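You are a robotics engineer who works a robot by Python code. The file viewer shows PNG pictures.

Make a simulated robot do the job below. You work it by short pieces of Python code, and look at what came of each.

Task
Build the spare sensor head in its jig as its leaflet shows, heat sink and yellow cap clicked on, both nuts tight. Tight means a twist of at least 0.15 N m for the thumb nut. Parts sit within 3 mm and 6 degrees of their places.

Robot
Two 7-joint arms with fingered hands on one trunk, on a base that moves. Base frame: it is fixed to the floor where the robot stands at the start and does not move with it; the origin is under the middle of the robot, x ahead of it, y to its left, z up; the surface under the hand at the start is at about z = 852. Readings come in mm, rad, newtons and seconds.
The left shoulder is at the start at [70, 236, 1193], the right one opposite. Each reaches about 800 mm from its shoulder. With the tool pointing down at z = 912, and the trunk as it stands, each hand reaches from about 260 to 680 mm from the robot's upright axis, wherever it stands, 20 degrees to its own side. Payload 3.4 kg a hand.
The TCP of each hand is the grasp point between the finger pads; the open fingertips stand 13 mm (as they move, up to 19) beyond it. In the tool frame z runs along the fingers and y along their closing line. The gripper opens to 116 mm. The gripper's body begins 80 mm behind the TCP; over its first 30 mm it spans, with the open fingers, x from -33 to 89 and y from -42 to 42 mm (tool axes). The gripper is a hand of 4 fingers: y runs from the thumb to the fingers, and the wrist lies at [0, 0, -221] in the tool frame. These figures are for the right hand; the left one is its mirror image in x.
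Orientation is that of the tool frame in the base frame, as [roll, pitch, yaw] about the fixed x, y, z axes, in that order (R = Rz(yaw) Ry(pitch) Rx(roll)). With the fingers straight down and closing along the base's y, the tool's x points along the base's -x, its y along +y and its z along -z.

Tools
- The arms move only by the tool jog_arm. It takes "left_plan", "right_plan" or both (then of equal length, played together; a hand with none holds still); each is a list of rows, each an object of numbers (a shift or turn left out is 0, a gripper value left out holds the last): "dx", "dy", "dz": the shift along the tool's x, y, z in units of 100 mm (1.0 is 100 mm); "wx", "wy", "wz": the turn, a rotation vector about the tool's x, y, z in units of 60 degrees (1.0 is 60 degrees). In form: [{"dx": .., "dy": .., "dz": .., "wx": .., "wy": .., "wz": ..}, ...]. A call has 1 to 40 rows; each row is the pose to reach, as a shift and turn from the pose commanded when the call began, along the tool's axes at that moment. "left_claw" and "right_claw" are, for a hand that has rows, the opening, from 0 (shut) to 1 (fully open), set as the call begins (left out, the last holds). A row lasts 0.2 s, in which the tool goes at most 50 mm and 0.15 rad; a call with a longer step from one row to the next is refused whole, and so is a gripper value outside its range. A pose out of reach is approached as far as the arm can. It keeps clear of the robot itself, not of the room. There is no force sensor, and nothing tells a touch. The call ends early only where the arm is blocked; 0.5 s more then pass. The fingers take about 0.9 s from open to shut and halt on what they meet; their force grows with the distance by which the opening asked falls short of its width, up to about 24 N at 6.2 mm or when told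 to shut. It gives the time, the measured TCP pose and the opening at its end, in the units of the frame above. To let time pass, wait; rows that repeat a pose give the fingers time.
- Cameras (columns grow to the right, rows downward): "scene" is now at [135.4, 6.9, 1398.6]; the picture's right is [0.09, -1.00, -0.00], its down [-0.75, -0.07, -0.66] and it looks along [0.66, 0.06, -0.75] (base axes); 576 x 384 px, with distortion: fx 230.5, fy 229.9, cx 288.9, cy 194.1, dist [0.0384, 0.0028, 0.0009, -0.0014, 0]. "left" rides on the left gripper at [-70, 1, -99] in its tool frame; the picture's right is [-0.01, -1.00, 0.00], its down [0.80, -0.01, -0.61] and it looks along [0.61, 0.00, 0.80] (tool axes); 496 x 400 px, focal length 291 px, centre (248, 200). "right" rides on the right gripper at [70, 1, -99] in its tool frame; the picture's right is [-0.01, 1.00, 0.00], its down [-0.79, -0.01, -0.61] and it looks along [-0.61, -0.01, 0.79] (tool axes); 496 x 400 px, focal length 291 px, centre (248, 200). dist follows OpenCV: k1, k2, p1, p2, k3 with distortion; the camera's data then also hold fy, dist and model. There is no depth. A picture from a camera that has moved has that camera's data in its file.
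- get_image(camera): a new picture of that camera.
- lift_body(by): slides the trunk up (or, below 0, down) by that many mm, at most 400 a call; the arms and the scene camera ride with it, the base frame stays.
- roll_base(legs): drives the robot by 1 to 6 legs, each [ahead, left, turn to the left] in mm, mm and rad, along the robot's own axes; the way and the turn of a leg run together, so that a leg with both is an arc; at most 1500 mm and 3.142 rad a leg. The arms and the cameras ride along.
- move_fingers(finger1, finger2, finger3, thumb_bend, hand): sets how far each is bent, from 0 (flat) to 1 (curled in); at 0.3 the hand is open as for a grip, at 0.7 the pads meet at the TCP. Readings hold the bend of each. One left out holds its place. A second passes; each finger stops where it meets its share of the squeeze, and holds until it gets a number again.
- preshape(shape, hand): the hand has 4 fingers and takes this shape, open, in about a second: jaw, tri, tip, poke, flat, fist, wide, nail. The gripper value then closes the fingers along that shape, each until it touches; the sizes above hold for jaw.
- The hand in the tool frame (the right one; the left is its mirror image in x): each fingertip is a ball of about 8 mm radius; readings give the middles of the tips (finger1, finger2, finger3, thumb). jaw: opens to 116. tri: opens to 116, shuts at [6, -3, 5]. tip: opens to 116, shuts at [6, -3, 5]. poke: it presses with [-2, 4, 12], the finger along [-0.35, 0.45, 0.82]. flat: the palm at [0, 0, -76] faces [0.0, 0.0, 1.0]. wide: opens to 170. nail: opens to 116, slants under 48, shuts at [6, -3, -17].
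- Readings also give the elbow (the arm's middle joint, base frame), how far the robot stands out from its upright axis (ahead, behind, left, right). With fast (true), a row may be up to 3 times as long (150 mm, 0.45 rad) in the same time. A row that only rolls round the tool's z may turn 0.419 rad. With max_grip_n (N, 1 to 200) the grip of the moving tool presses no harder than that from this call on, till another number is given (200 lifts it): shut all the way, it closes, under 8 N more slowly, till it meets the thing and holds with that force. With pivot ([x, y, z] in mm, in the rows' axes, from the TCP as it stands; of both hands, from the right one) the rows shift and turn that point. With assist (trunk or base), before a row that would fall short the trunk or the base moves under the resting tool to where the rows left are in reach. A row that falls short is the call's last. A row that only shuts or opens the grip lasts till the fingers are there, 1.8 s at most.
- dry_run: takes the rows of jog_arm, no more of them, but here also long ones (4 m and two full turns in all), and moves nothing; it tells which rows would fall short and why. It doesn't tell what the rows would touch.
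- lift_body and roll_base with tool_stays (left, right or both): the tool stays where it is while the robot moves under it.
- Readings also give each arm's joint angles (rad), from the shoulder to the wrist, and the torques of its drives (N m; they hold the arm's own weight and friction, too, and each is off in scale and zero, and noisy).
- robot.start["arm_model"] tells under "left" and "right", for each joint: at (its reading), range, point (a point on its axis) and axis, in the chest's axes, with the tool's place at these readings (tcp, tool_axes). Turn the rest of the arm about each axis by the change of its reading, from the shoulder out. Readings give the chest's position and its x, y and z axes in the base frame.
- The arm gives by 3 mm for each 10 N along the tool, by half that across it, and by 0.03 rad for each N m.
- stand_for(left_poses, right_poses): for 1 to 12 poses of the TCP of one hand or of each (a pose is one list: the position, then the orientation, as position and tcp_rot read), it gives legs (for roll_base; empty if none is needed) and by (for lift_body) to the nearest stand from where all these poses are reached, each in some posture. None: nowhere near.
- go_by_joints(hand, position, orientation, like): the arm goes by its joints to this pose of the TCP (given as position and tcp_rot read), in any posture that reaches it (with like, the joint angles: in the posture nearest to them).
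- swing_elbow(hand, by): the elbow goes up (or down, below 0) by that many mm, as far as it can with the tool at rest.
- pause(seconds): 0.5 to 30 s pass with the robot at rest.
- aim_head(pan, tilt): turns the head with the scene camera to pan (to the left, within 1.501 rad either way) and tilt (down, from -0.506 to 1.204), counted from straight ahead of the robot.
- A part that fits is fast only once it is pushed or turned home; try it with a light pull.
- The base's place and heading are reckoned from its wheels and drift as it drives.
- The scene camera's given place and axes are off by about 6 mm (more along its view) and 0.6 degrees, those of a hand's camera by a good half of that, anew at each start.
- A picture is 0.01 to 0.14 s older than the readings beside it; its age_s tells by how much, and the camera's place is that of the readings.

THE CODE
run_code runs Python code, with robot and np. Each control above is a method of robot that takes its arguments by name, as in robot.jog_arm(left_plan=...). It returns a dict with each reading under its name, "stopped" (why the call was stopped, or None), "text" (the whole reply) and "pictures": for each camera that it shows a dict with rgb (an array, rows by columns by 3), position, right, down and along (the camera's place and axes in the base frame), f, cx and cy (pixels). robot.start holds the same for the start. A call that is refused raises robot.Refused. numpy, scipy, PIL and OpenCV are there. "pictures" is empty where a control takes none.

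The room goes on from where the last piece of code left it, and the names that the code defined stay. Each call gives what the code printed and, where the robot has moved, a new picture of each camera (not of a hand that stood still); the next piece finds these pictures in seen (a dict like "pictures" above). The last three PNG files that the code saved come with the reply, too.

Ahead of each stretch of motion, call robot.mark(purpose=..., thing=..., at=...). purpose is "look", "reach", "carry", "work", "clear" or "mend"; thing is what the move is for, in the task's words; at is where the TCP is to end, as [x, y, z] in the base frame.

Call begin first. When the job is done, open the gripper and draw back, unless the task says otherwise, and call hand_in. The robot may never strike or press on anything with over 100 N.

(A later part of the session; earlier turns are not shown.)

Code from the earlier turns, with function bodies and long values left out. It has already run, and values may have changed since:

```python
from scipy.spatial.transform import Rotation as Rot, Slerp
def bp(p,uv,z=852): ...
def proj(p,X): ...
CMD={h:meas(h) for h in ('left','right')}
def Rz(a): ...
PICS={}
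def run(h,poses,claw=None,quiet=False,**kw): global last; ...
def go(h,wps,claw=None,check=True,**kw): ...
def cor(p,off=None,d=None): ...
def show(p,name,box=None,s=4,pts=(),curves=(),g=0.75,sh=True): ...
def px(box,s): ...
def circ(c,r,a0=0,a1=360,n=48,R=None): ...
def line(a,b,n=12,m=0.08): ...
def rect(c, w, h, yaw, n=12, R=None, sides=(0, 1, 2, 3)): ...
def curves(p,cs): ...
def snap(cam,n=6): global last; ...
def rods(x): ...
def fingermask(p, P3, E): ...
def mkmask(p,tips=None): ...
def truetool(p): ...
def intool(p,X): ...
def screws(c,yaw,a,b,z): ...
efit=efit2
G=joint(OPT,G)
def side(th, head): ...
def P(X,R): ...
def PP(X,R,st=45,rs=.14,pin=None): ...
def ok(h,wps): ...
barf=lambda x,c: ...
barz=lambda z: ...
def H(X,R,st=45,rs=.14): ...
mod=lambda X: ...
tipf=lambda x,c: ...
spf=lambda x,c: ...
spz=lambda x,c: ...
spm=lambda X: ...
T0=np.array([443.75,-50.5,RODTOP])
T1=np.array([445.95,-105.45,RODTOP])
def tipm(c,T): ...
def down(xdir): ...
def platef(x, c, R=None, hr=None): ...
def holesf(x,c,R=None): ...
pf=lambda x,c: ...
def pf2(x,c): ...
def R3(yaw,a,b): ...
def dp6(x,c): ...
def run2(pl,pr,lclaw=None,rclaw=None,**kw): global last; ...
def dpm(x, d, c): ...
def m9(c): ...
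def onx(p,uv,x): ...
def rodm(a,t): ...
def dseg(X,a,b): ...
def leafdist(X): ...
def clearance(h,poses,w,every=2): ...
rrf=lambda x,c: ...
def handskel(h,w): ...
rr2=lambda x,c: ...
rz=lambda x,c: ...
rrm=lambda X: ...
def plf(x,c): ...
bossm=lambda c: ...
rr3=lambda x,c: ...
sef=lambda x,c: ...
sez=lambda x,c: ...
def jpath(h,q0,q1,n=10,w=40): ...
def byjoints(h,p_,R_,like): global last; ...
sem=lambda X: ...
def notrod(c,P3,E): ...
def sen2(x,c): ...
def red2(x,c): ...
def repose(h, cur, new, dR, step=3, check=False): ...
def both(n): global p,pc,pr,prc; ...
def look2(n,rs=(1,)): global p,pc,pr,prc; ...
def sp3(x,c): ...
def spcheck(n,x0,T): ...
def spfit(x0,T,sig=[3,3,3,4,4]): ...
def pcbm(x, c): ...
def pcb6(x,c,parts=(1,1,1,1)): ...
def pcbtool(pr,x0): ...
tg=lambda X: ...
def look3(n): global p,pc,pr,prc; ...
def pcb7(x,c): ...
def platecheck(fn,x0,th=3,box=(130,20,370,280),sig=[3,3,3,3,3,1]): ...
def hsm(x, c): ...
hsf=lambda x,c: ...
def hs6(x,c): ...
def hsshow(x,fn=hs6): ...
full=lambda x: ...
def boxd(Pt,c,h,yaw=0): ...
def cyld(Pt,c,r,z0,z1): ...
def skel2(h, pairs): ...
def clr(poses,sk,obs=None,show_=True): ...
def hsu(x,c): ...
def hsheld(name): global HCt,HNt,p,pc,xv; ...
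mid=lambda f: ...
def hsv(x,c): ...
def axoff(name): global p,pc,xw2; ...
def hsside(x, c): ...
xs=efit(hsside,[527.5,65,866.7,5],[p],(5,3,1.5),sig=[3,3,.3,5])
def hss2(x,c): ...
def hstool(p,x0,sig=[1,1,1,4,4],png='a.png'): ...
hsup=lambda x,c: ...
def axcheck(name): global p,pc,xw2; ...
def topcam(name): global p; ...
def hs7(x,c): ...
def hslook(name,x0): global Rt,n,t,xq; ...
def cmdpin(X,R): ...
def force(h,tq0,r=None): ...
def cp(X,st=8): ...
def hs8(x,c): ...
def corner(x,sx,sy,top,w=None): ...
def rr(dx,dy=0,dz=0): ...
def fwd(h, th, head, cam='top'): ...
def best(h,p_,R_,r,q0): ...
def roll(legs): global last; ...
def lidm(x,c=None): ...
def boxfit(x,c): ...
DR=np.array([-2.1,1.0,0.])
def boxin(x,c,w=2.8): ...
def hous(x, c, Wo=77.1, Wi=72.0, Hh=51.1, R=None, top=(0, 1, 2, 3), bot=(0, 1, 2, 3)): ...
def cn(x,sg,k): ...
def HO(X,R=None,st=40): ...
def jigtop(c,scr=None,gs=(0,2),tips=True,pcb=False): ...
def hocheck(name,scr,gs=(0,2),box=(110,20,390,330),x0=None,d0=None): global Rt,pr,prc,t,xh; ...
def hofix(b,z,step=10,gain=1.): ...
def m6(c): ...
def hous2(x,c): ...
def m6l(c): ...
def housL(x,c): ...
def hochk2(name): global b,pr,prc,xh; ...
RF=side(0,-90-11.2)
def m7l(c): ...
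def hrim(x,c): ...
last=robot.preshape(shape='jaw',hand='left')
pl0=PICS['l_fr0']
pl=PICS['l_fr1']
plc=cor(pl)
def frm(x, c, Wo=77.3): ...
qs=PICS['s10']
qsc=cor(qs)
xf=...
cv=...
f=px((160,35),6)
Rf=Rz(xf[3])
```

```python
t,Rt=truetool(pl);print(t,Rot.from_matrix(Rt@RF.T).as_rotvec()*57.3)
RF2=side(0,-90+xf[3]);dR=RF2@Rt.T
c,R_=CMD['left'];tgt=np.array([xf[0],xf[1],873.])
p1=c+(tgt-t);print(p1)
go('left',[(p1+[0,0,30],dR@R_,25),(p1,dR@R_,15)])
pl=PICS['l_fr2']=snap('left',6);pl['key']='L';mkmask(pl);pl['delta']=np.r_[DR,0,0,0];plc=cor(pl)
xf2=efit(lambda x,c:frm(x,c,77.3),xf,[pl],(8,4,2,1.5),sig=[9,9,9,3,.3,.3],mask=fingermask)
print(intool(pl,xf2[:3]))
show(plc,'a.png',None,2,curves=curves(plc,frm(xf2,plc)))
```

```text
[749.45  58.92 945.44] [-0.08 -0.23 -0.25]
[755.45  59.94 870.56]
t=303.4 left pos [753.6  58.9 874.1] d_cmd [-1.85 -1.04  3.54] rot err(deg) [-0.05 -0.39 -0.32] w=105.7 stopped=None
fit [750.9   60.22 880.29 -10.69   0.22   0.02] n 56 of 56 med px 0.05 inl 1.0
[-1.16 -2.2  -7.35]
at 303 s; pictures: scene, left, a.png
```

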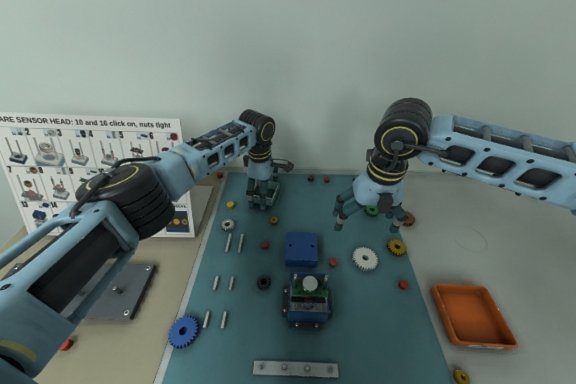

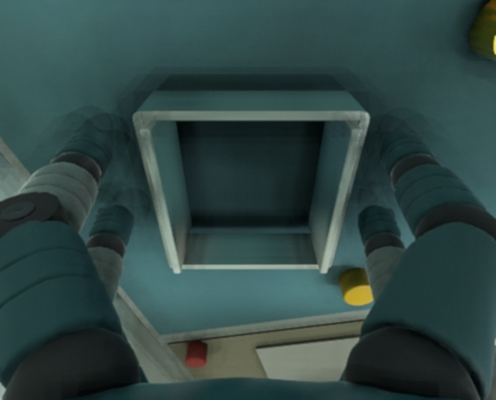

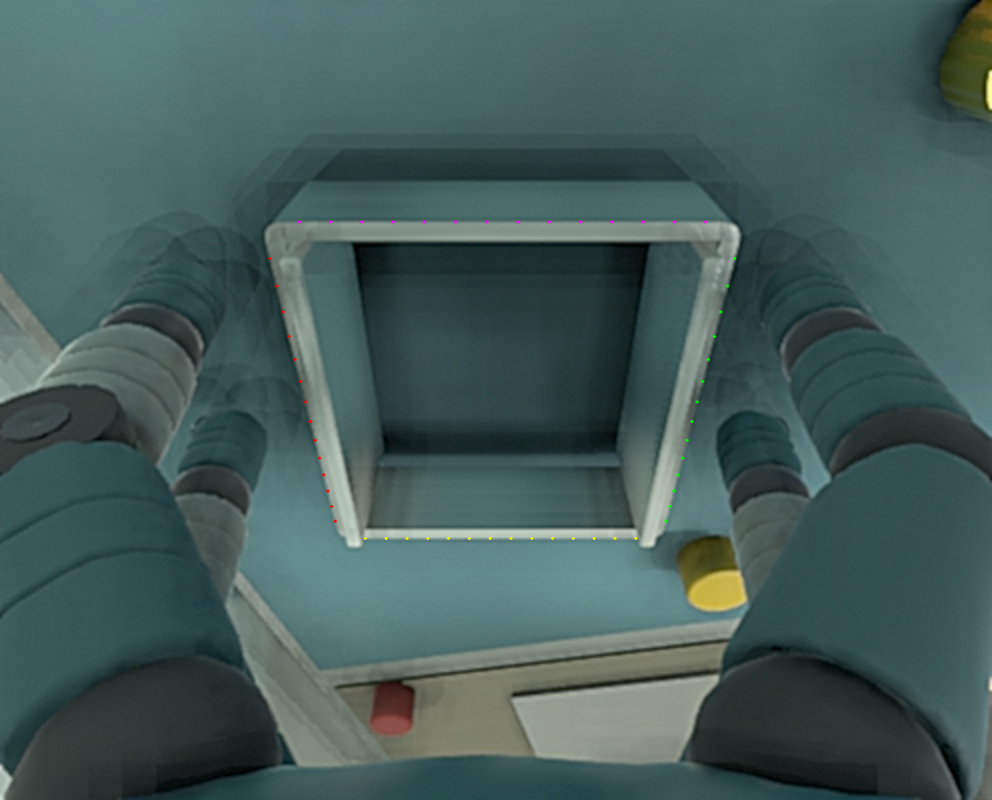

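```python
c,R_=CMD['left']
c2=c+R_@[0,-1.5,0]
run('left',[(c2,R_)]*3,claw=0.55,max_grip_n=16)
print(last['left_fingertips'])
robot.mark(purpose='carry',thing='metal frame',at=[447,-79,937])
go('left',[(c2+[0,0,16],R_,8),(c2+[-12,-3,70],R_,25)])
pl=PICS['l_fr3']=snap('left',8);pl['key']='L';mkmask(pl);pl['delta']=np.r_[DR,0,0,0];plc=cor(pl)
t,Rt=truetool(pl);X=t+Rt@[-1.2,0,-7.35]
xf3=efit(lambda x,c:frm(x,c,77.3),[*X,xf2[3],0,0],[pl],(8,4,2,1.5),sig=[9,9,9,3,2,2],mask=fingermask)
FRt=intool(pl,xf3[:3]);FRR=Rt.T@R3(*xf3[3:6]);print(FRt,FRR)
show(plc,'a.png',(110,70,390,300),4,curves=curves(plc,frm(xf3,plc)))
```

```text
t=305.3 left pos [752.9  61.6 874.4] d_cmd [-1.07  1.39  3.84] rot err(deg) [-0.02 -0.51 -0.32] w=70.7 stopped=None
[[-17.9, 45.1, 4.4], [18.2, 45.2, 5.1], [18.7, -43.9, 4.9], [-19.0, -43.1, 4.2]]
t=306.9 left pos [740.1  58.4 944.1] d_cmd [-1.87  1.19  3.54] rot err(deg) [-0.07 -0.5  -0.32] w=70.7 stopped=None
fit [737.81  58.74 950.58  -9.95  -0.07  -0.21] n 34 of 56 med px 0.12 inl 0.97
[-0.14 -0.42 -7.55] [[ 0.02  1.    0.  ]
 [ 1.   -0.02  0.  ]
 [ 0.    0.   -1.  ]]
at 307 s; pictures: scene, left, a.png
```

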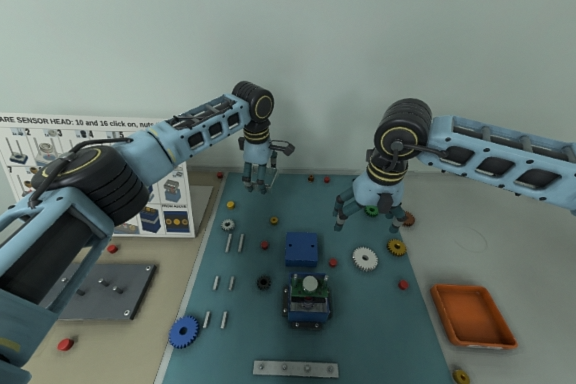

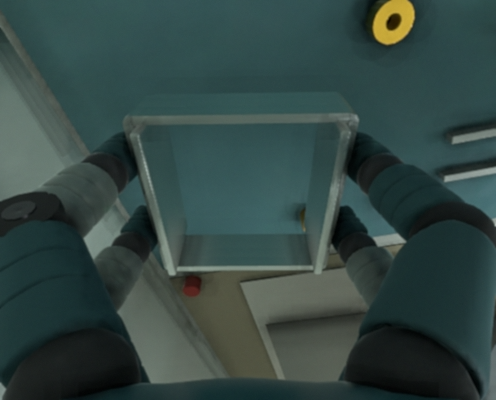

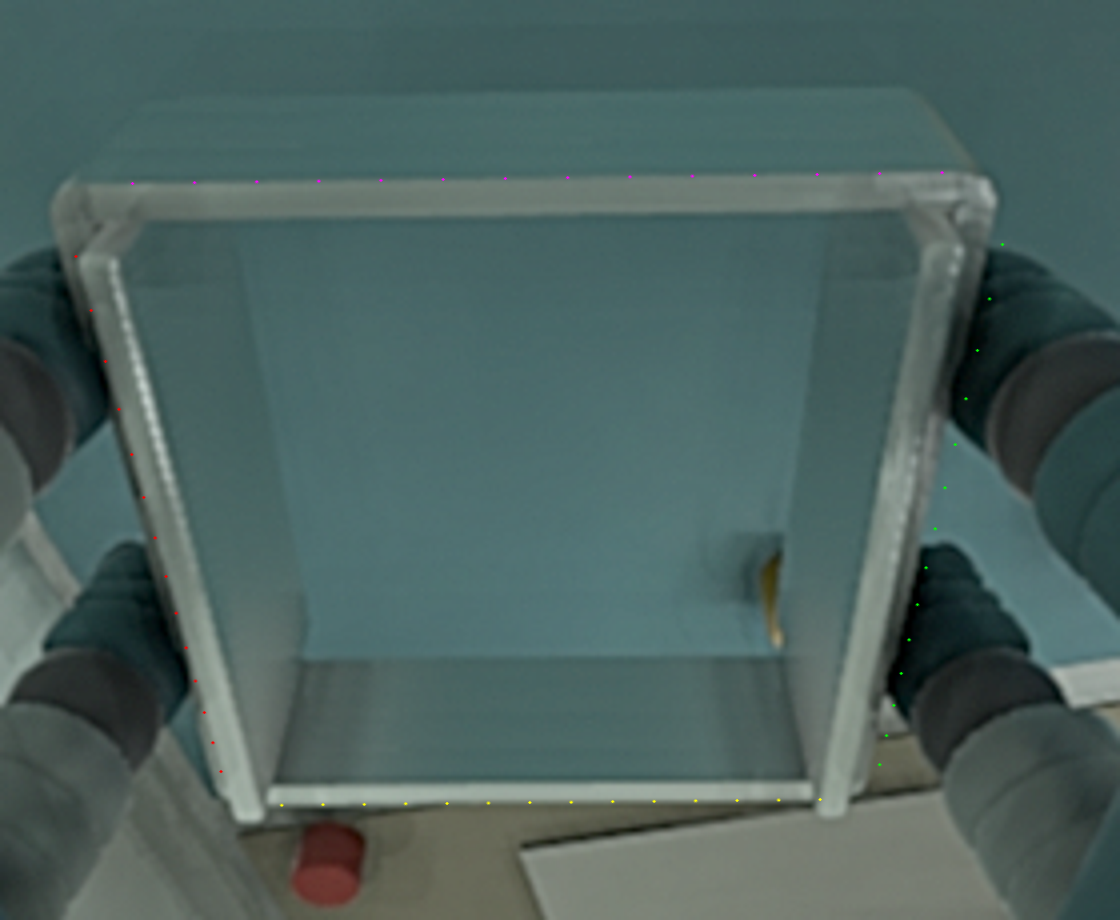

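```python
print(last['time_s'],CMD['left'][0],last['left_grip_width'])
def frm2(x,s,sel=None):
    # s: Wo, yin, xin, ht, hb, hw
    R_=R3(x[3],x[4],x[5]);c0=np.array(x[:3]);Wo,yi,xi,ht,hb,hw=s;h=Wo/2
    L=lambda a,b,n=10:line(c0+R_@np.array(a,float),c0+R_@np.array(b,float),n)
    o=dict(no=(L((-30,-h,0),(30,-h,0)),(1,0,0)),ni=(L((26,-yi,0),(-26,-yi,0)),(1,0,0)),fi=(L((-28,yi,0),(28,yi,0)),(1,0,0)),fo=(L((28,h,0),(-28,h,0)),(1,0,0)),
      tl=(L((xi,28,ht),(xi,-28,ht)),(1,0,0)),tr=(L((-xi,-28,ht),(-xi,28,ht)),(1,0,0)),
      bl=(L((xi,25,-hb),(xi,-20,-hb)),0),br=(L((-xi,-20,-hb),(-xi,25,-hb)),0),fb=(L((-26,yi,-hw),(26,yi,-hw)),0),nb=(L((-30,-h,-hw),(30,-h,-hw)),0),
      ol=(L((h,-30,0),(h,30,0)),(1,0,0)),orr=(L((-h,30,0),(-h,-30,0)),(1,0,0)))
    return [v for k,v in o.items() if sel is None or k in sel]
FS=np.array([77.3,35.2,31.8,4.5,28,23.])
p1_,p2_=PICS['l_fr1'],PICS['l_fr2']
def both(x,c):
    xx=x[:6] if c is not None and np.allclose(c['position'],cor(p1_)['position']) else x[6:12]
    return frm2(xx,np.r_[77.3,x[12:]])
xx=efit(both,np.r_[xf,xf2,FS[1:]],[p1_,p2_],(2.5,1.5,1.5),sig=[2]*3+[1,.3,.3]+[2]*3+[1,.3,.3]+[1,1,2,2,2],mask=fingermask)
FS=np.r_[77.3,xx[12:]];print(FS)
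c2_=cor(p2_);show(c2_,'a.png',(110,60,390,290),4,curves=curves(c2_,frm2(xx[6:12],FS)))
pl=PICS['l_fr3'];plc=cor(pl);t,Rt=truetool(pl);X=t+Rt@[-0.1,-1.7,-7.5]
sel=('no','ni','fi','tl','tr','fb','nb')
xf3=efit(lambda x,c:frm2(x,FS,sel),[*X,-10,0,0],[pl],(4,2,1.5),sig=[3,3,3,3,2,2],mask=fingermask)
FRt=intool(pl,xf3[:3]);FRR=Rt.T@R3(*xf3[3:6]);print(FRt,FRR)
show(plc,'b.png',(110,70,390,300),4,curves=curves(plc,frm2(xf3,FS)))
```

```text
306.9 [741.97  57.21 940.56] 70.7
fit [750.36  61.33 880.72 -10.75   0.14  -0.28 750.94  60.22 880.24 -10.66   0.31   0.    35.34  31.58   5.85  26.58  21.49] n 229 of 240 med px 0.08 inl 0.99
[77.3  35.34 31.58  5.85 26.58 21.49]
fit [735.89  58.98 950.59  -9.61  -0.13   0.48] n 51 of 70 med px 0.11 inl 0.96
[-0.27 -2.35 -7.56] [[ 0.02  1.    0.  ]
 [ 1.   -0.02  0.01]
 [ 0.01  0.   -1.  ]]
at 307 s; pictures: a.png, b.png
```

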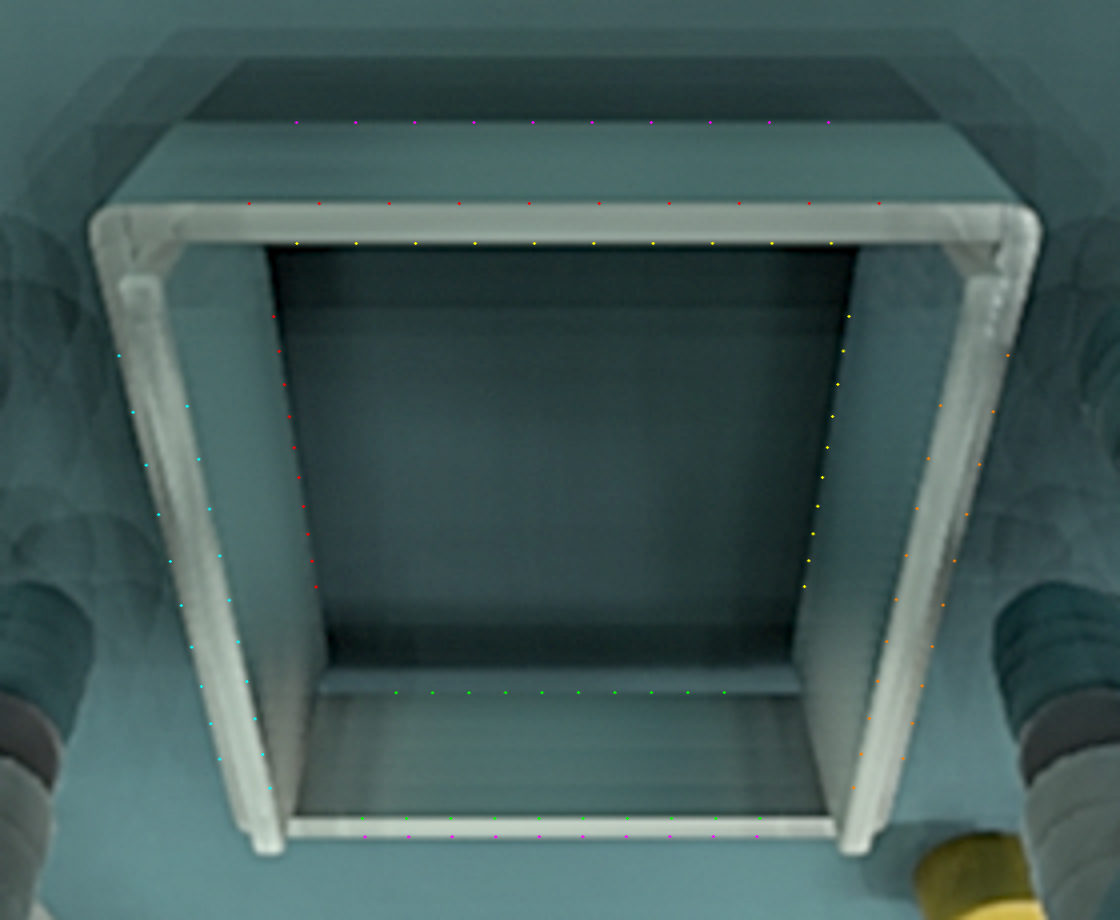

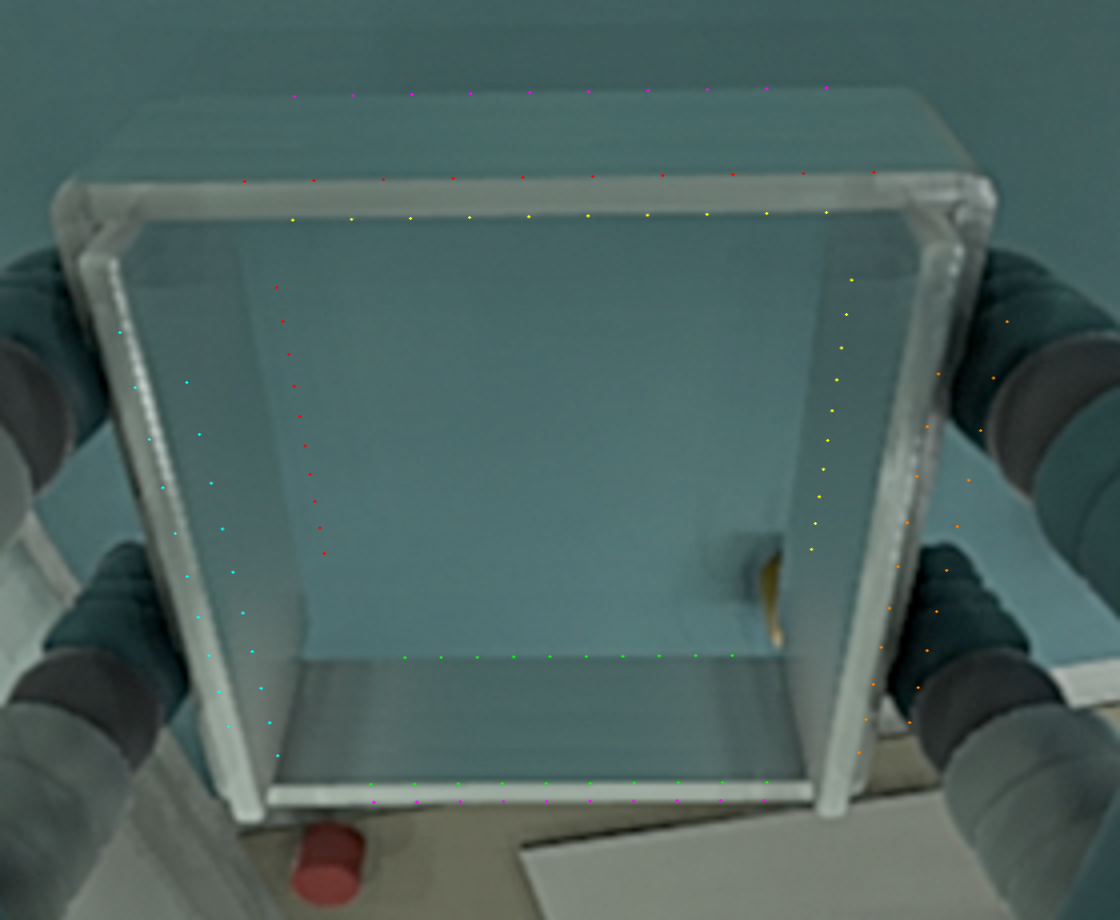

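```python
X=t+Rt@[-0.1,0.9,-7.5]
sel=('no','ni','fi','tl','tr','fb','nb','bl','br')
xf3=efit(lambda x,c:frm2(x,FS,sel),[*X,-10,0,0],[pl],(4,2,1.5),sig=[3,3,3,3,2,2],mask=fingermask,thr=1)
FRt=intool(pl,xf3[:3]);FRR=Rt.T@R3(*xf3[3:6]);print(FRt,FRR)
show(plc,'b.png',(110,70,390,300),4,curves=curves(plc,frm2(xf3,FS)))
RP=Rz(G[2])@FRR.T
def FR(X,R=None,st=45):
    R=RP if R is None else R;return (np.array(X,float)-DR-R@FRt-[0,0,2.5],R,st,.12)
wl=[(np.array([660,40,1010.]),None,45),FR([520,-25,1045]),FR([G[0],G[1]-.5,1036],st=40)]
print(ok('left',wl),ok('left',wl+[FR([G[0],G[1],943])]))
```

```text
fit [739.06  58.42 950.61  -9.79  -0.15   0.1 ] n 84 of 90 med px 0.11 inl 0.99
[-0.22  0.87 -7.57] [[ 0.02  1.    0.  ]
 [ 1.   -0.02  0.01]
 [ 0.01  0.   -1.  ]]
OK OK
at 307 s; pictures: scene, b.png
```

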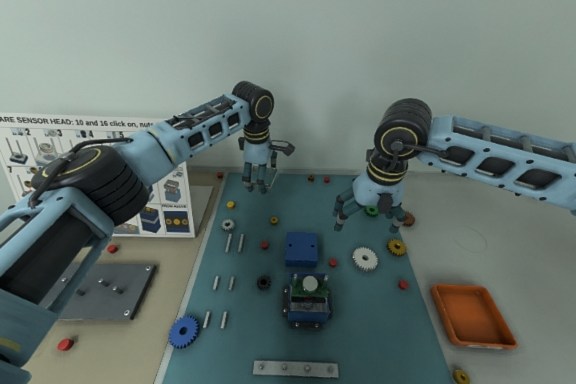

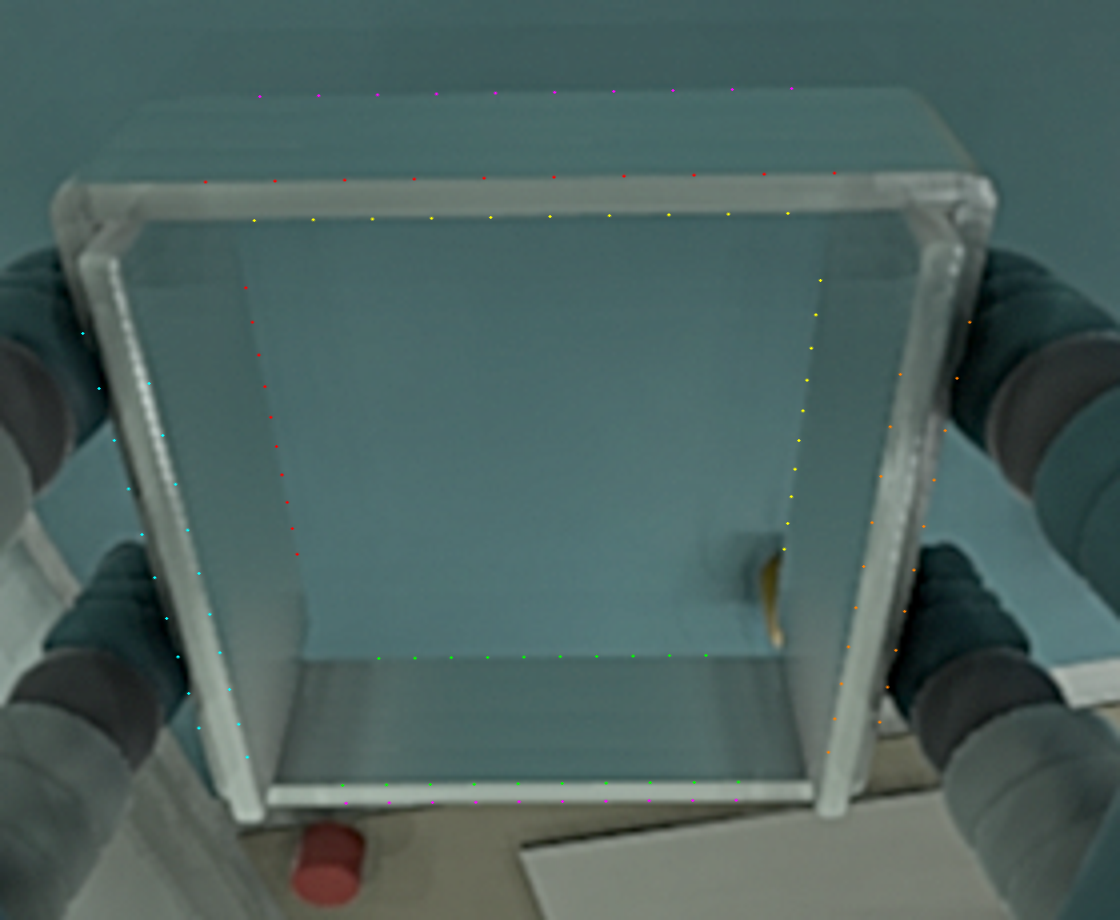

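```python
Rh=(Rot.from_matrix(CMD['left'][1])*Rot.from_rotvec(Rot.from_matrix(CMD['left'][1].T@RP).as_rotvec()*.4)).as_matrix()
wl=[(np.array([660,35,1005.]),Rh,40),FR([520,-40,1045],st=42),FR([G[0],G[1]-.5,1036],st=30)]
go('left',wl)
pl=PICS['l_fr4']=snap('left',8);pl['key']='L';mkmask(pl);pl['delta']=np.r_[DR,0,0,0];plc=cor(pl)
def housrim(z=921.3,Wo=77.3): return rect([G[0],G[1],z],Wo,Wo,G[2],14)
cv=curves(plc,jigtop(plc,None,()))+[proj(plc,k) for k in housrim()]+[proj(plc,np.array([T0,T1]))]
show(plc,'a.png',(110,20,390,300),4,curves=cv)
```

```text
t=309.4 left pos [ 443.2  -76.3 1027.1] d_cmd [-2.85  2.84  1.17] rot err(deg) [-0.21 -0.23 -0.03] w=70.7 stopped=None
at 309 s; pictures: scene, left, a.png
```

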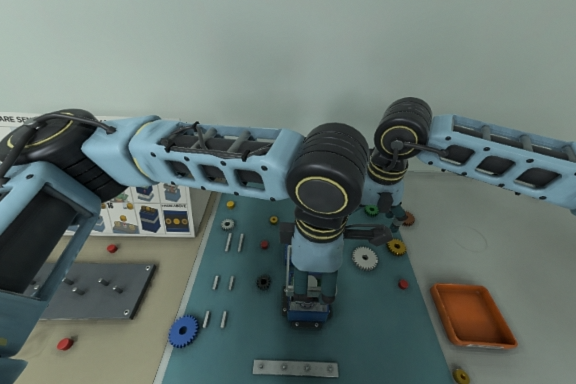

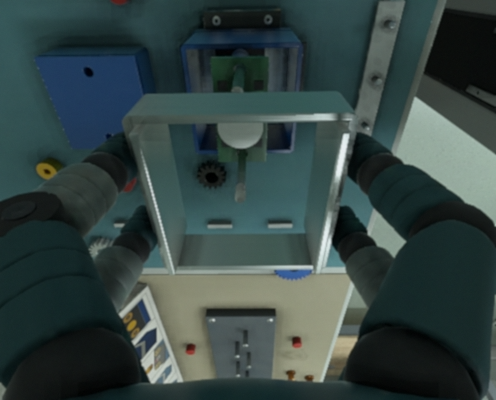

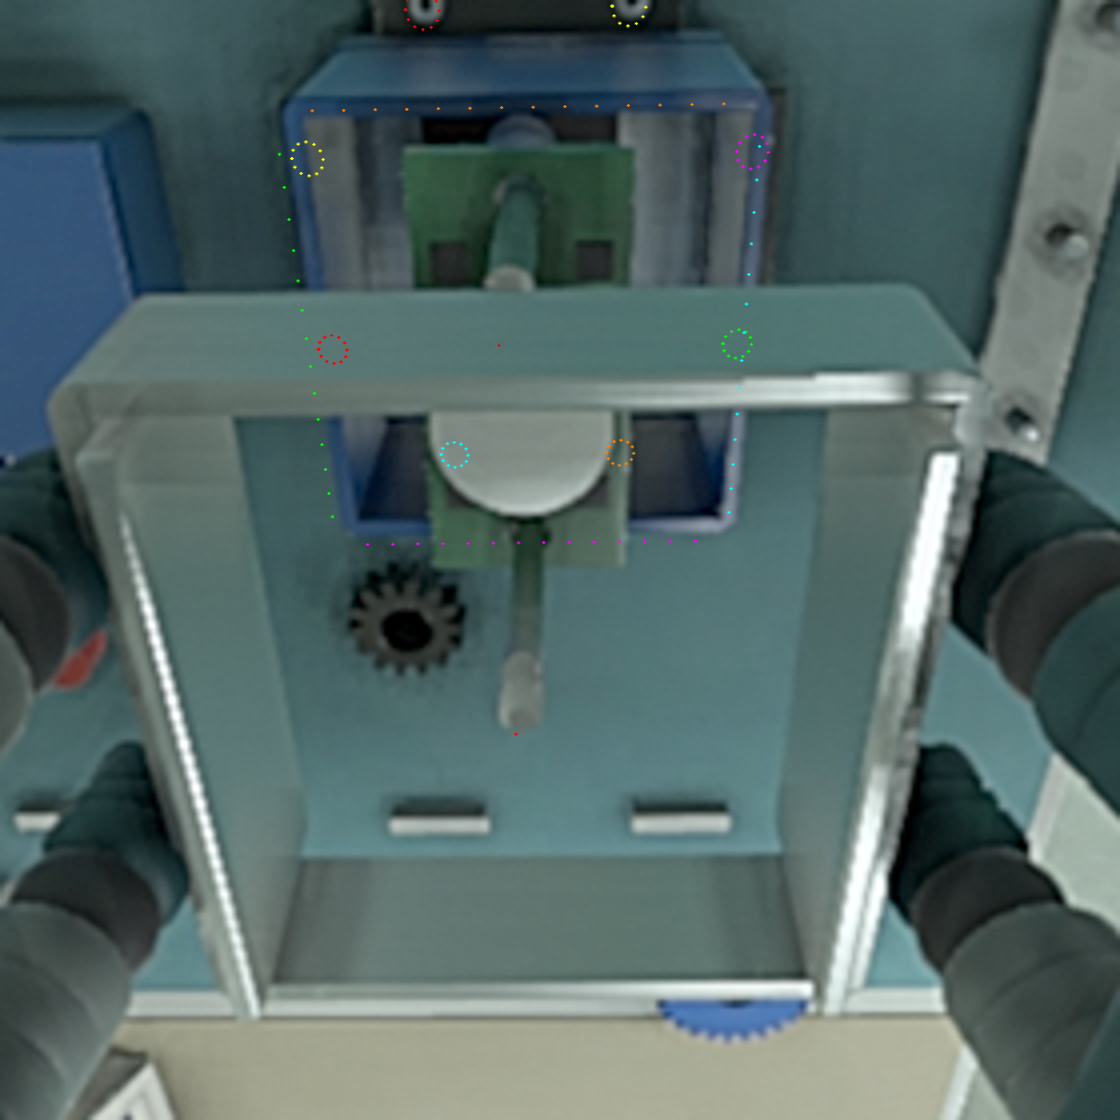

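```python
HZ=921.3
def stackm(c,z=None,Wo=77.3,part=(0,1,2,3),scr=('s_rf','s_rn'),rods_=True):
    z=HZ if z is None else z
    Rg=Rz(G[2]);c0=np.array([G[0],G[1],z]);h=Wo/2
    L=lambda a,b,n=8:line(c0+Rg@np.array(a,float),c0+Rg@np.array(b,float),n)
    o=[(circ(s_,G[11],n=13),1) for k,s_ in screws(G[:2],G[2],G[8],G[9],G[10]).items() if k in scr]
    e={0:[(L((h,-34,0),(h,-12,0)),(-1,-1,1)),(L((h,20,0),(h,34,0),5),(-1,-1,1))],1:[(L((34,h,0),(22,h,0),5),(-1,-1,1)),(L((-22,h,0),(-34,h,0),5),(-1,-1,1))],
       2:[(L((-h,34,0),(-h,20,0),5),0),(L((-h,-12,0),(-h,-34,0)),(-1,-1,1))],3:[(L((-33,-h,0),(33,-h,0),12),(0,-1,0))]}
    for i in part: o+=e[i]
    return o
x=efit(lambda x,c:stackm(c,x[6],x[7]),np.r_[DR+[1,0,0],0,0,0,921.3,77.3],[pl],(5,2.5,1.5),sig=(2,2,1.5,.002,.002,.003,1.5,.5),camfn=lambda x,i:cor(pl,None,x[:6]))
pl['delta']=x[:6];plc=cor(pl)
def pcbt(x,c):
    Rg=Rz(x[3]);c0=np.array(x[:3]);L=lambda a,b,n=8:line(c0+Rg@np.array(a,float),c0+Rg@np.array(b,float),n);a,b_=17,34.1
    return [(L((-15,-b_,0),(15,-b_,0)),(-.3,.5,-1)),(L((15,b_,0),(5,b_,0),4),(-.3,.3,-1)),(L((-5,b_,0),(-15,b_,0),4),(-.3,.3,-1)),(L((a,-32,0),(a,-18,0),6),(-.3,.3,-1)),(L((-a,-18,0),(-a,-32,0),6),(-.3,.3,-1)),(L((a,24,0),(a,33,0),4),(-.3,.3,-1)),(L((-a,33,0),(-a,24,0),4),(-.3,.3,-1))]
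xp=efit(pcbt,[444.8,-78.7,943.8,G[2]],[pl],(3,1.5),sig=[2,2,.5,2])
t,Rt=truetool(pl);X=t+Rt@FRt;e=Rot.from_matrix(Rt@FRR).as_euler('ZXY',degrees=True);print('frame',X,e)
xf4=efit(lambda x,c:frm2(x,FS,sel),[*X,*e],[pl],(2,1.5),sig=[1,1,1,1,1,1],mask=fingermask,thr=1)
print(intool(pl,xf4[:3]))
show(plc,'a.png',(170,5,320,175),6,curves=curves(plc,stackm(plc,x[6],x[7])+pcbt(xp,plc)))
```

```text
fit [ -1.55   2.32   0.71  -0.     0.    -0.01 920.07  78.26] n 59 of 74 med px 0.11 inl 0.95
fit [445.16 -78.83 943.54   1.85] n 22 of 36 med px 0.19 inl 0.73
frame [ 442.    -76.44 1035.72] [ 2.06 -0.16 -0.22]
fit [ 442.12  -76.76 1035.88    2.07   -0.15   -0.12] n 70 of 90 med px 0.09 inl 0.9
[-0.55  0.98 -7.74]
at 309 s; pictures: a.png
```

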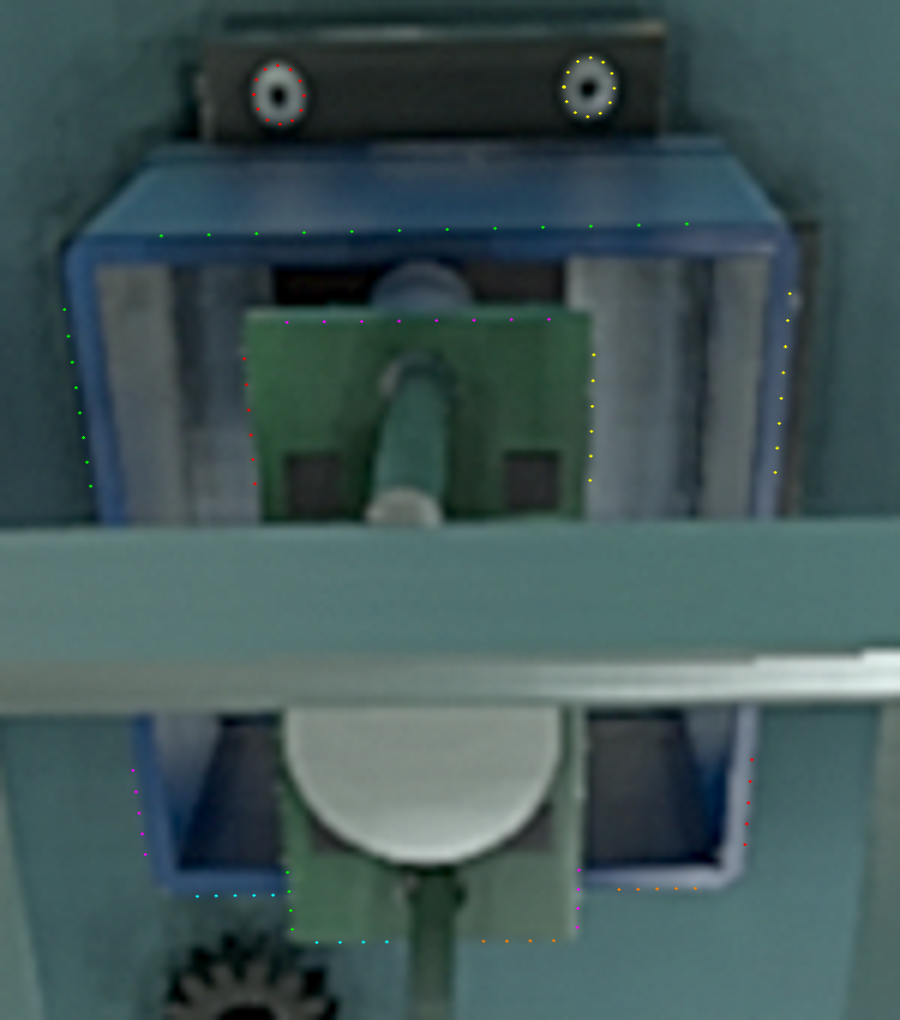

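```python
FRt=(FRt+intool(pl,xf4[:3]))/2
def frfix(xf_,tgt,gain=1.):
    dR=Rz(G[2])@R3(*xf_[3:6]).T;c,R_=CMD['left'];cur=xf_[:3];new=np.r_[cur[:2]+gain*(np.array(tgt[:2])-cur[:2]),tgt[2]]
    return (new-DR)+dR@(c-(cur-DR)),dR@R_
p1,R1_=frfix(xf4,[444.8,-78.5,969])
c,R_=CMD['left']
go('left',[(np.r_[p1[:2],c[2]-10],R1_,6,.03),(p1,R1_,15)])
d0=pl['delta'].copy()
pl=PICS['l_fr5']=snap('left',8);pl['key']='L';mkmask(pl);pl['delta']=d0;plc=cor(pl)
HZ=920.5
show(plc,'a.png',(110,20,390,300),4,curves=curves(plc,stackm(plc,None,78)+pcbt(xp,plc)))
q=PICS['r_fr5']=snap('right',6);show(q,'b.png',(20,140,220,340),4)
```

```text
t=311.5 left pos [446.6 -81.2 961.6] d_cmd [-2.12 -0.35  2.56] rot err(deg) [-0.24 -0.35 -0.35] w=70.7 stopped=None
at 312 s; pictures: scene, left, a.png, b.png
```

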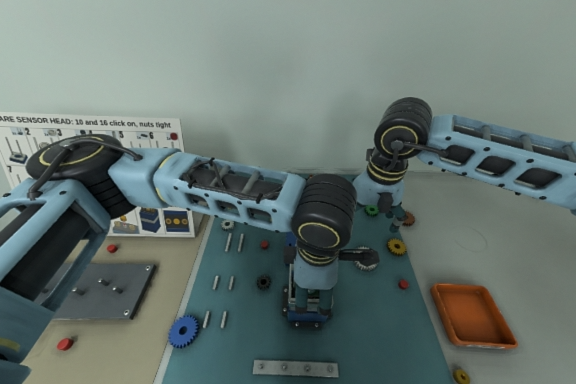

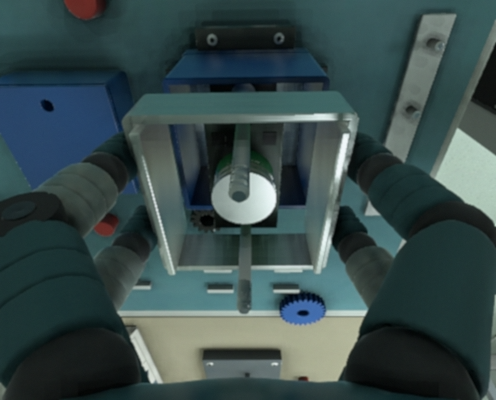

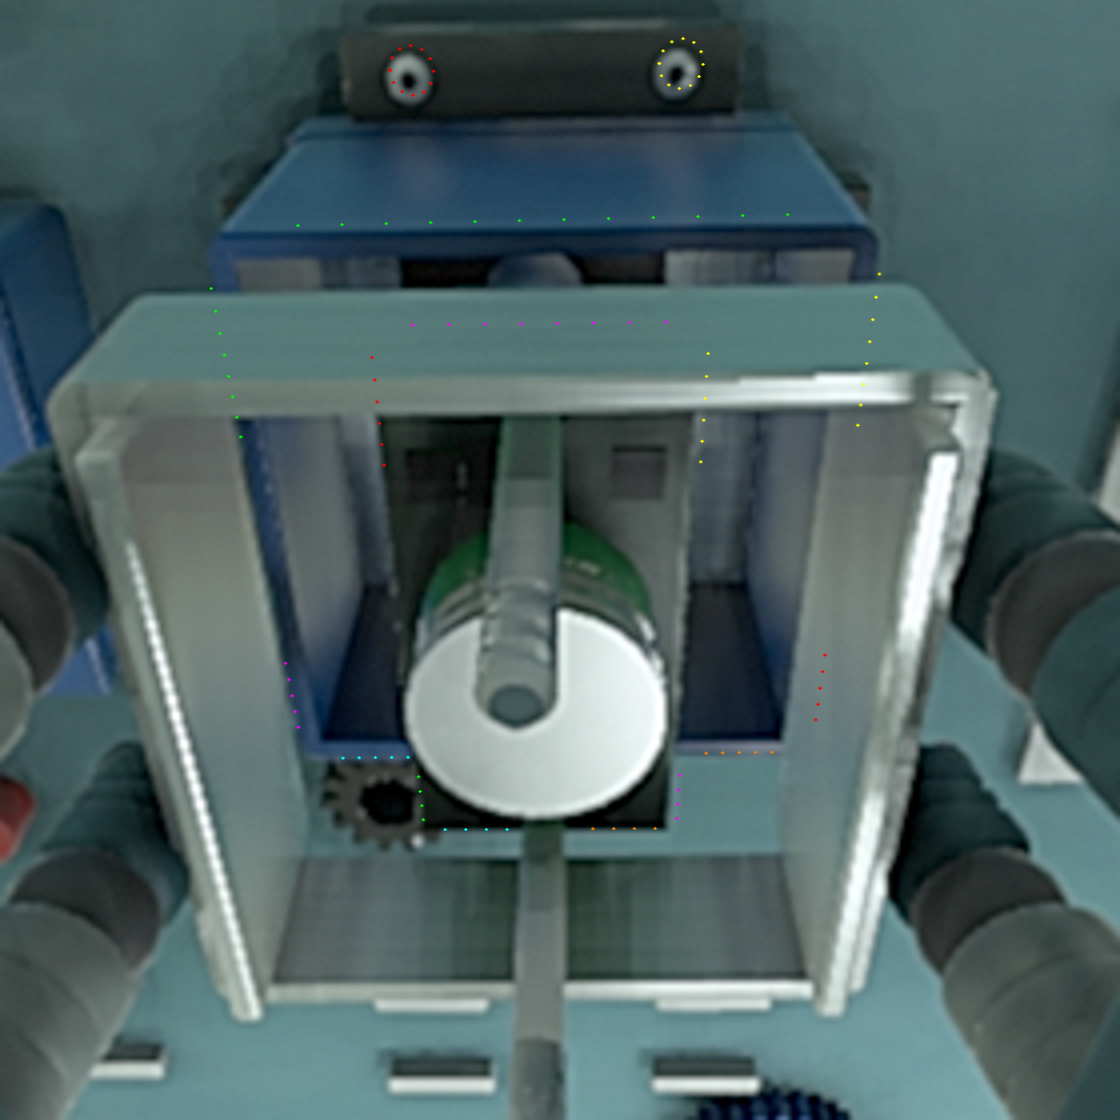

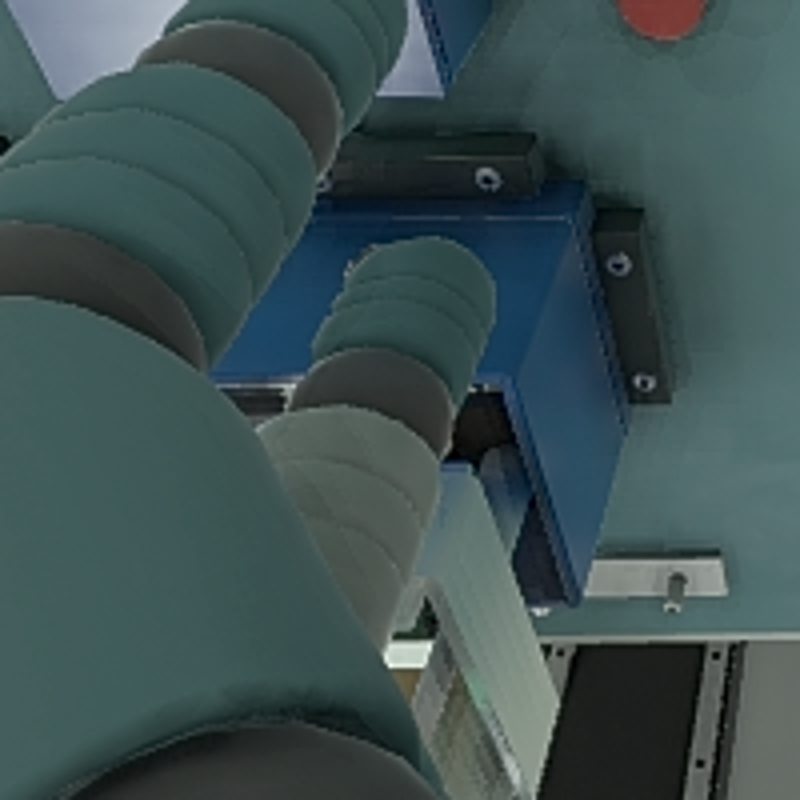

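```python
def stack2(c,z=None,Wo=77.6,rim=True,far=True):
    z=HZ if z is None else z
    Rg=Rz(G[2]);c0=np.array([G[0],G[1],z]);h=Wo/2
    L=lambda a,b,n=8:line(c0+Rg@np.array(a,float),c0+Rg@np.array(b,float),n)
    o=[(circ(s_,G[11],n=13),1) for k,s_ in screws(G[:2],G[2],G[8],G[9],G[10]).items() if k in('s_rf','s_rn')]
    if rim: o+=[(L((-33,-h,0),(33,-h,0),12),(0,-1,0))]
    if far: o+=[(L((34,h,0),(23,h,0),5),0),(L((-23,h,0),(-33,h,0),5),(-1,-1,1))]
    k=.6 # rounded corner
    o+=[(L((h-k,-h+k,-42),(h-k,-h+k,-6)),(-1,-1,1)),(L((-h+k,-h+k,-6),(-h+k,-h+k,-42)),(-1,-1,1))]
    return o
def frchk(name,hs=True,**kw):
    global pl,plc,xf4,xs
    if name:
        d0=pl['delta'].copy();pl=PICS['l_'+name]=snap('left',8);pl['key']='L';mkmask(pl);pl['delta']=d0
    pl['delta']=efit(lambda x,c:stack2(c,**kw),pl['delta'],[pl],(5,2.5,1.5),sig=(2,2,1.,.002,.002,.004),camfn=lambda x,i:cor(pl,None,x));plc=cor(pl)
    cv=stack2(plc,**kw)
    if hs:
        fn=lambda x,c:[(circ(x[:3],x[3],-30,210,24),1)]
        xs=efit(fn,[444.9,-78.7,963.2,11.9],[pl],(5,2.5,1.5),sig=[2,2,.3,1]);cv=cv+fn(xs,plc)
    t,Rt=truetool(pl);X=t+Rt@FRt;e=Rot.from_matrix(Rt@FRR).as_euler('ZXY',degrees=True)
    xf4=efit(lambda x,c:frm2(x,FS,sel),[*X,*e],[pl],(2,1.5),sig=[.5,.5,.5,1,1,1],mask=fingermask,thr=1)
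    bt=xf4[:3]-R3(*xf4[3:])[:,2]*24;print('in tool',intool(pl,xf4[:3]),'bottom err vs jig',bt[:2]-G[:2],'yaw',xf4[3]-G[2],'top z',xf4[2])
    show(plc,'a.png',(110,20,390,300),4,curves=curves(plc,cv+frm2(xf4,FS,sel)))
frchk(None)
```

```text
fit [-1.94  0.16  5.68  0.   -0.    0.  ] n 54 of 64 med px 0.16 inl 0.8
fit [445.15 -76.46 963.27  14.29] n 24 of 24 med px 0.1 inl 1.0
fit [445.52 -80.75 973.84   2.34   0.09  -0.17] n 73 of 90 med px 0.18 inl 0.86
in tool [-0.49  1.02 -7.58] bottom err vs jig [ 0.81 -2.83] yaw -0.04539472142510359 top z 973.8431004894277
at 312 s; pictures: a.png
```

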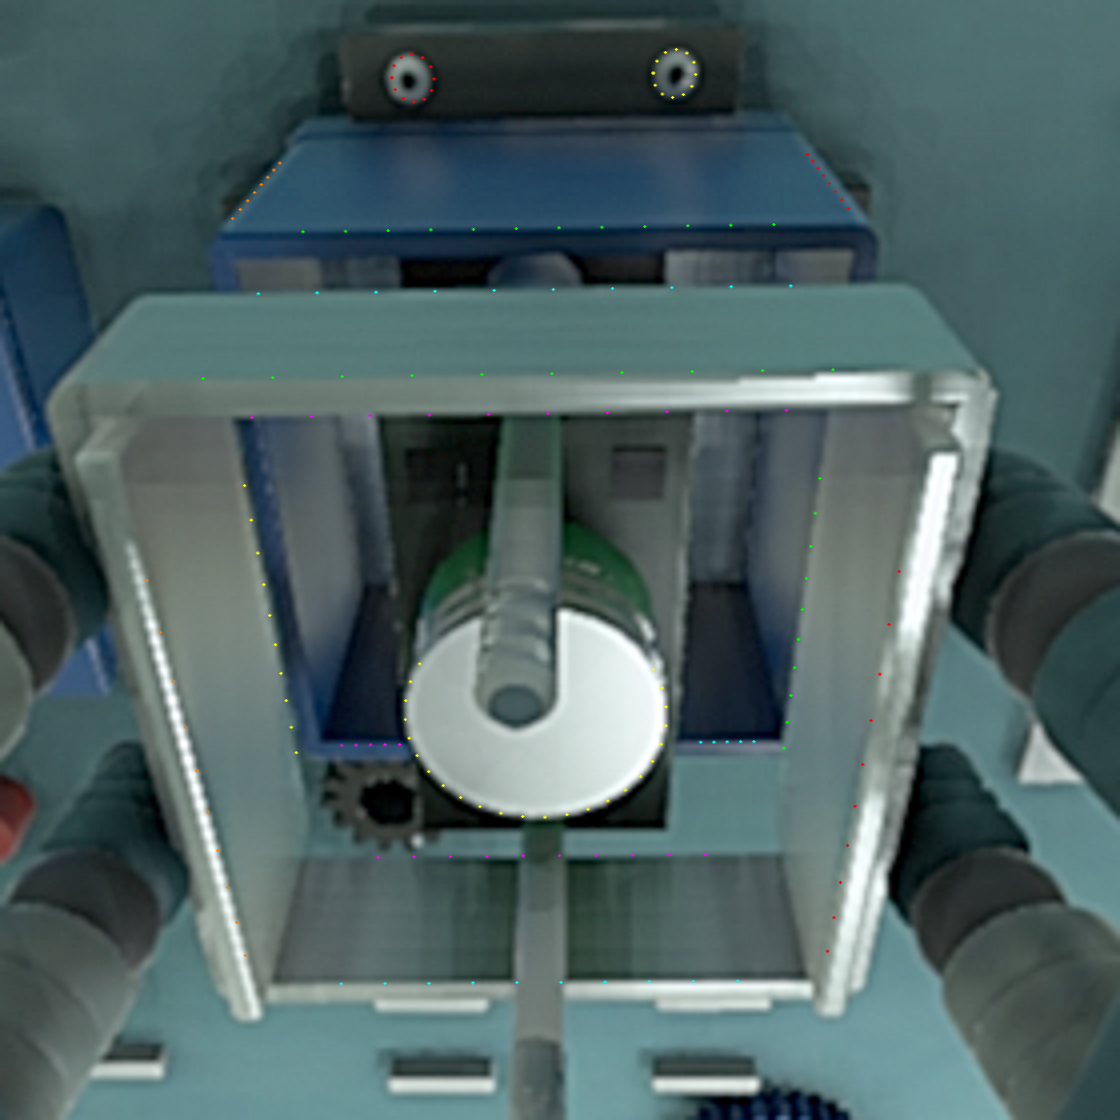

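```python
pa,pb=PICS['l_fr4'],PICS['l_fr5']
def stack3(c,z,Wo,k,xp_,xs_,rim=True,far=True,first=False,pcbfar=True,hs=True,sides=True):
    Rg=Rz(G[2]);c0=np.array([G[0],G[1],z]);h=Wo/2
    L=lambda a,b,n=8:line(c0+Rg@np.array(a,float),c0+Rg@np.array(b,float),n)
    o=[(circ(s_,G[11],n=13),1) for k_,s_ in screws(G[:2],G[2],G[8],G[9],G[10]).items() if k_ in('s_rf','s_rn')]
    if rim: o+=[(L((-33,-h,0),(33,-h,0),12),(0,-1,0))]
    if far: o+=[(L((-23,h,0),(-33,h,0),6),(0,-1,.3))]
    if sides: o+=[(L((h-k,-h+k,-42),(h-k,-h+k,-6)),(-1,-1,1)),(L((-h+k,-h+k,-6),(-h+k,-h+k,-42)),(-1,-1,1))]
    pc_=pcbt(xp_,c)
    if first:
        o+=[pc_[i] for i in(1,2,3,4,5,6)]+[(L((h,-34,0),(h,-14,0)),(-1,-1,1)),(L((-h,-14,0),(-h,-34,0)),(-1,-1,1)),(L((34,h,0),(23,h,0),6),(0,-1,.3))]
        o+=[(circ(xs_[:3],xs_[3],20,160,12),1)]
    else:
        if pcbfar: o+=[(pc_[i][0],-1) for i in(1,2)]
        if hs: o+=[(circ(xs_[:3],xs_[3],-30,210,24),1)]
    return o
def jm2(x,c):
    first=c['position'][2]>1100
    return stack3(c,x[12],x[13],x[14],[x[15],x[16],943.8,x[17]],[x[15],x[16],963.2,x[18]],first=first)
x0=np.r_[pa['delta'],-1.9,2.0,.7,0,0,-.005,920.5,77.6,.8,445.1,-78.7,2,14.]
x=efit(jm2,x0,[pa,pb],(3,2,1.5),sig=[2,2,.7,.002,.002,.005]*2+[1.5,.5,.5,1,1,1,1],camfn=lambda x,i:cor((pa,pb)[i],None,x[6*i:6*i+6]))
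pb['delta']=x[6:12];pa['delta']=x[:6];SX=x[12:].copy();pl=pb;plc=cor(pl)
t,Rt=truetool(pl);X=t+Rt@FRt;e=Rot.from_matrix(Rt@FRR).as_euler('ZXY',degrees=True)
xf4=efit(lambda x,c:frm2(x,FS,sel),[*X,*e],[pl],(2,1.5),sig=[.5,.5,.5,1,1,1],mask=fingermask,thr=1)
bt=xf4[:3]-R3(*xf4[3:])[:,2]*24;print('bottom',bt,'vs jig',bt[:2]-G[:2],'vs pcb',bt[:2]-x[15:17])
show(plc,'a.png',(110,20,390,300),4,curves=curves(plc,jm2(x,plc)+frm2(xf4,FS,sel)))
```

```text
fit [ -1.79   2.11   1.34  -0.    -0.    -0.    -2.15   0.82   1.72   0.    -0.     0.   920.36  78.41   1.27 444.97 -78.98   1.71  13.77] n 161 of 214 med px 0.14 inl 0.96
fit [445.4  -80.15 969.84   2.28   0.05  -0.18] n 73 of 90 med px 0.18 inl 0.86
bottom [445.47 -80.12 945.84] vs jig [ 0.69 -2.24] vs pcb [ 0.5  -1.14]
at 312 s; pictures: a.png
```

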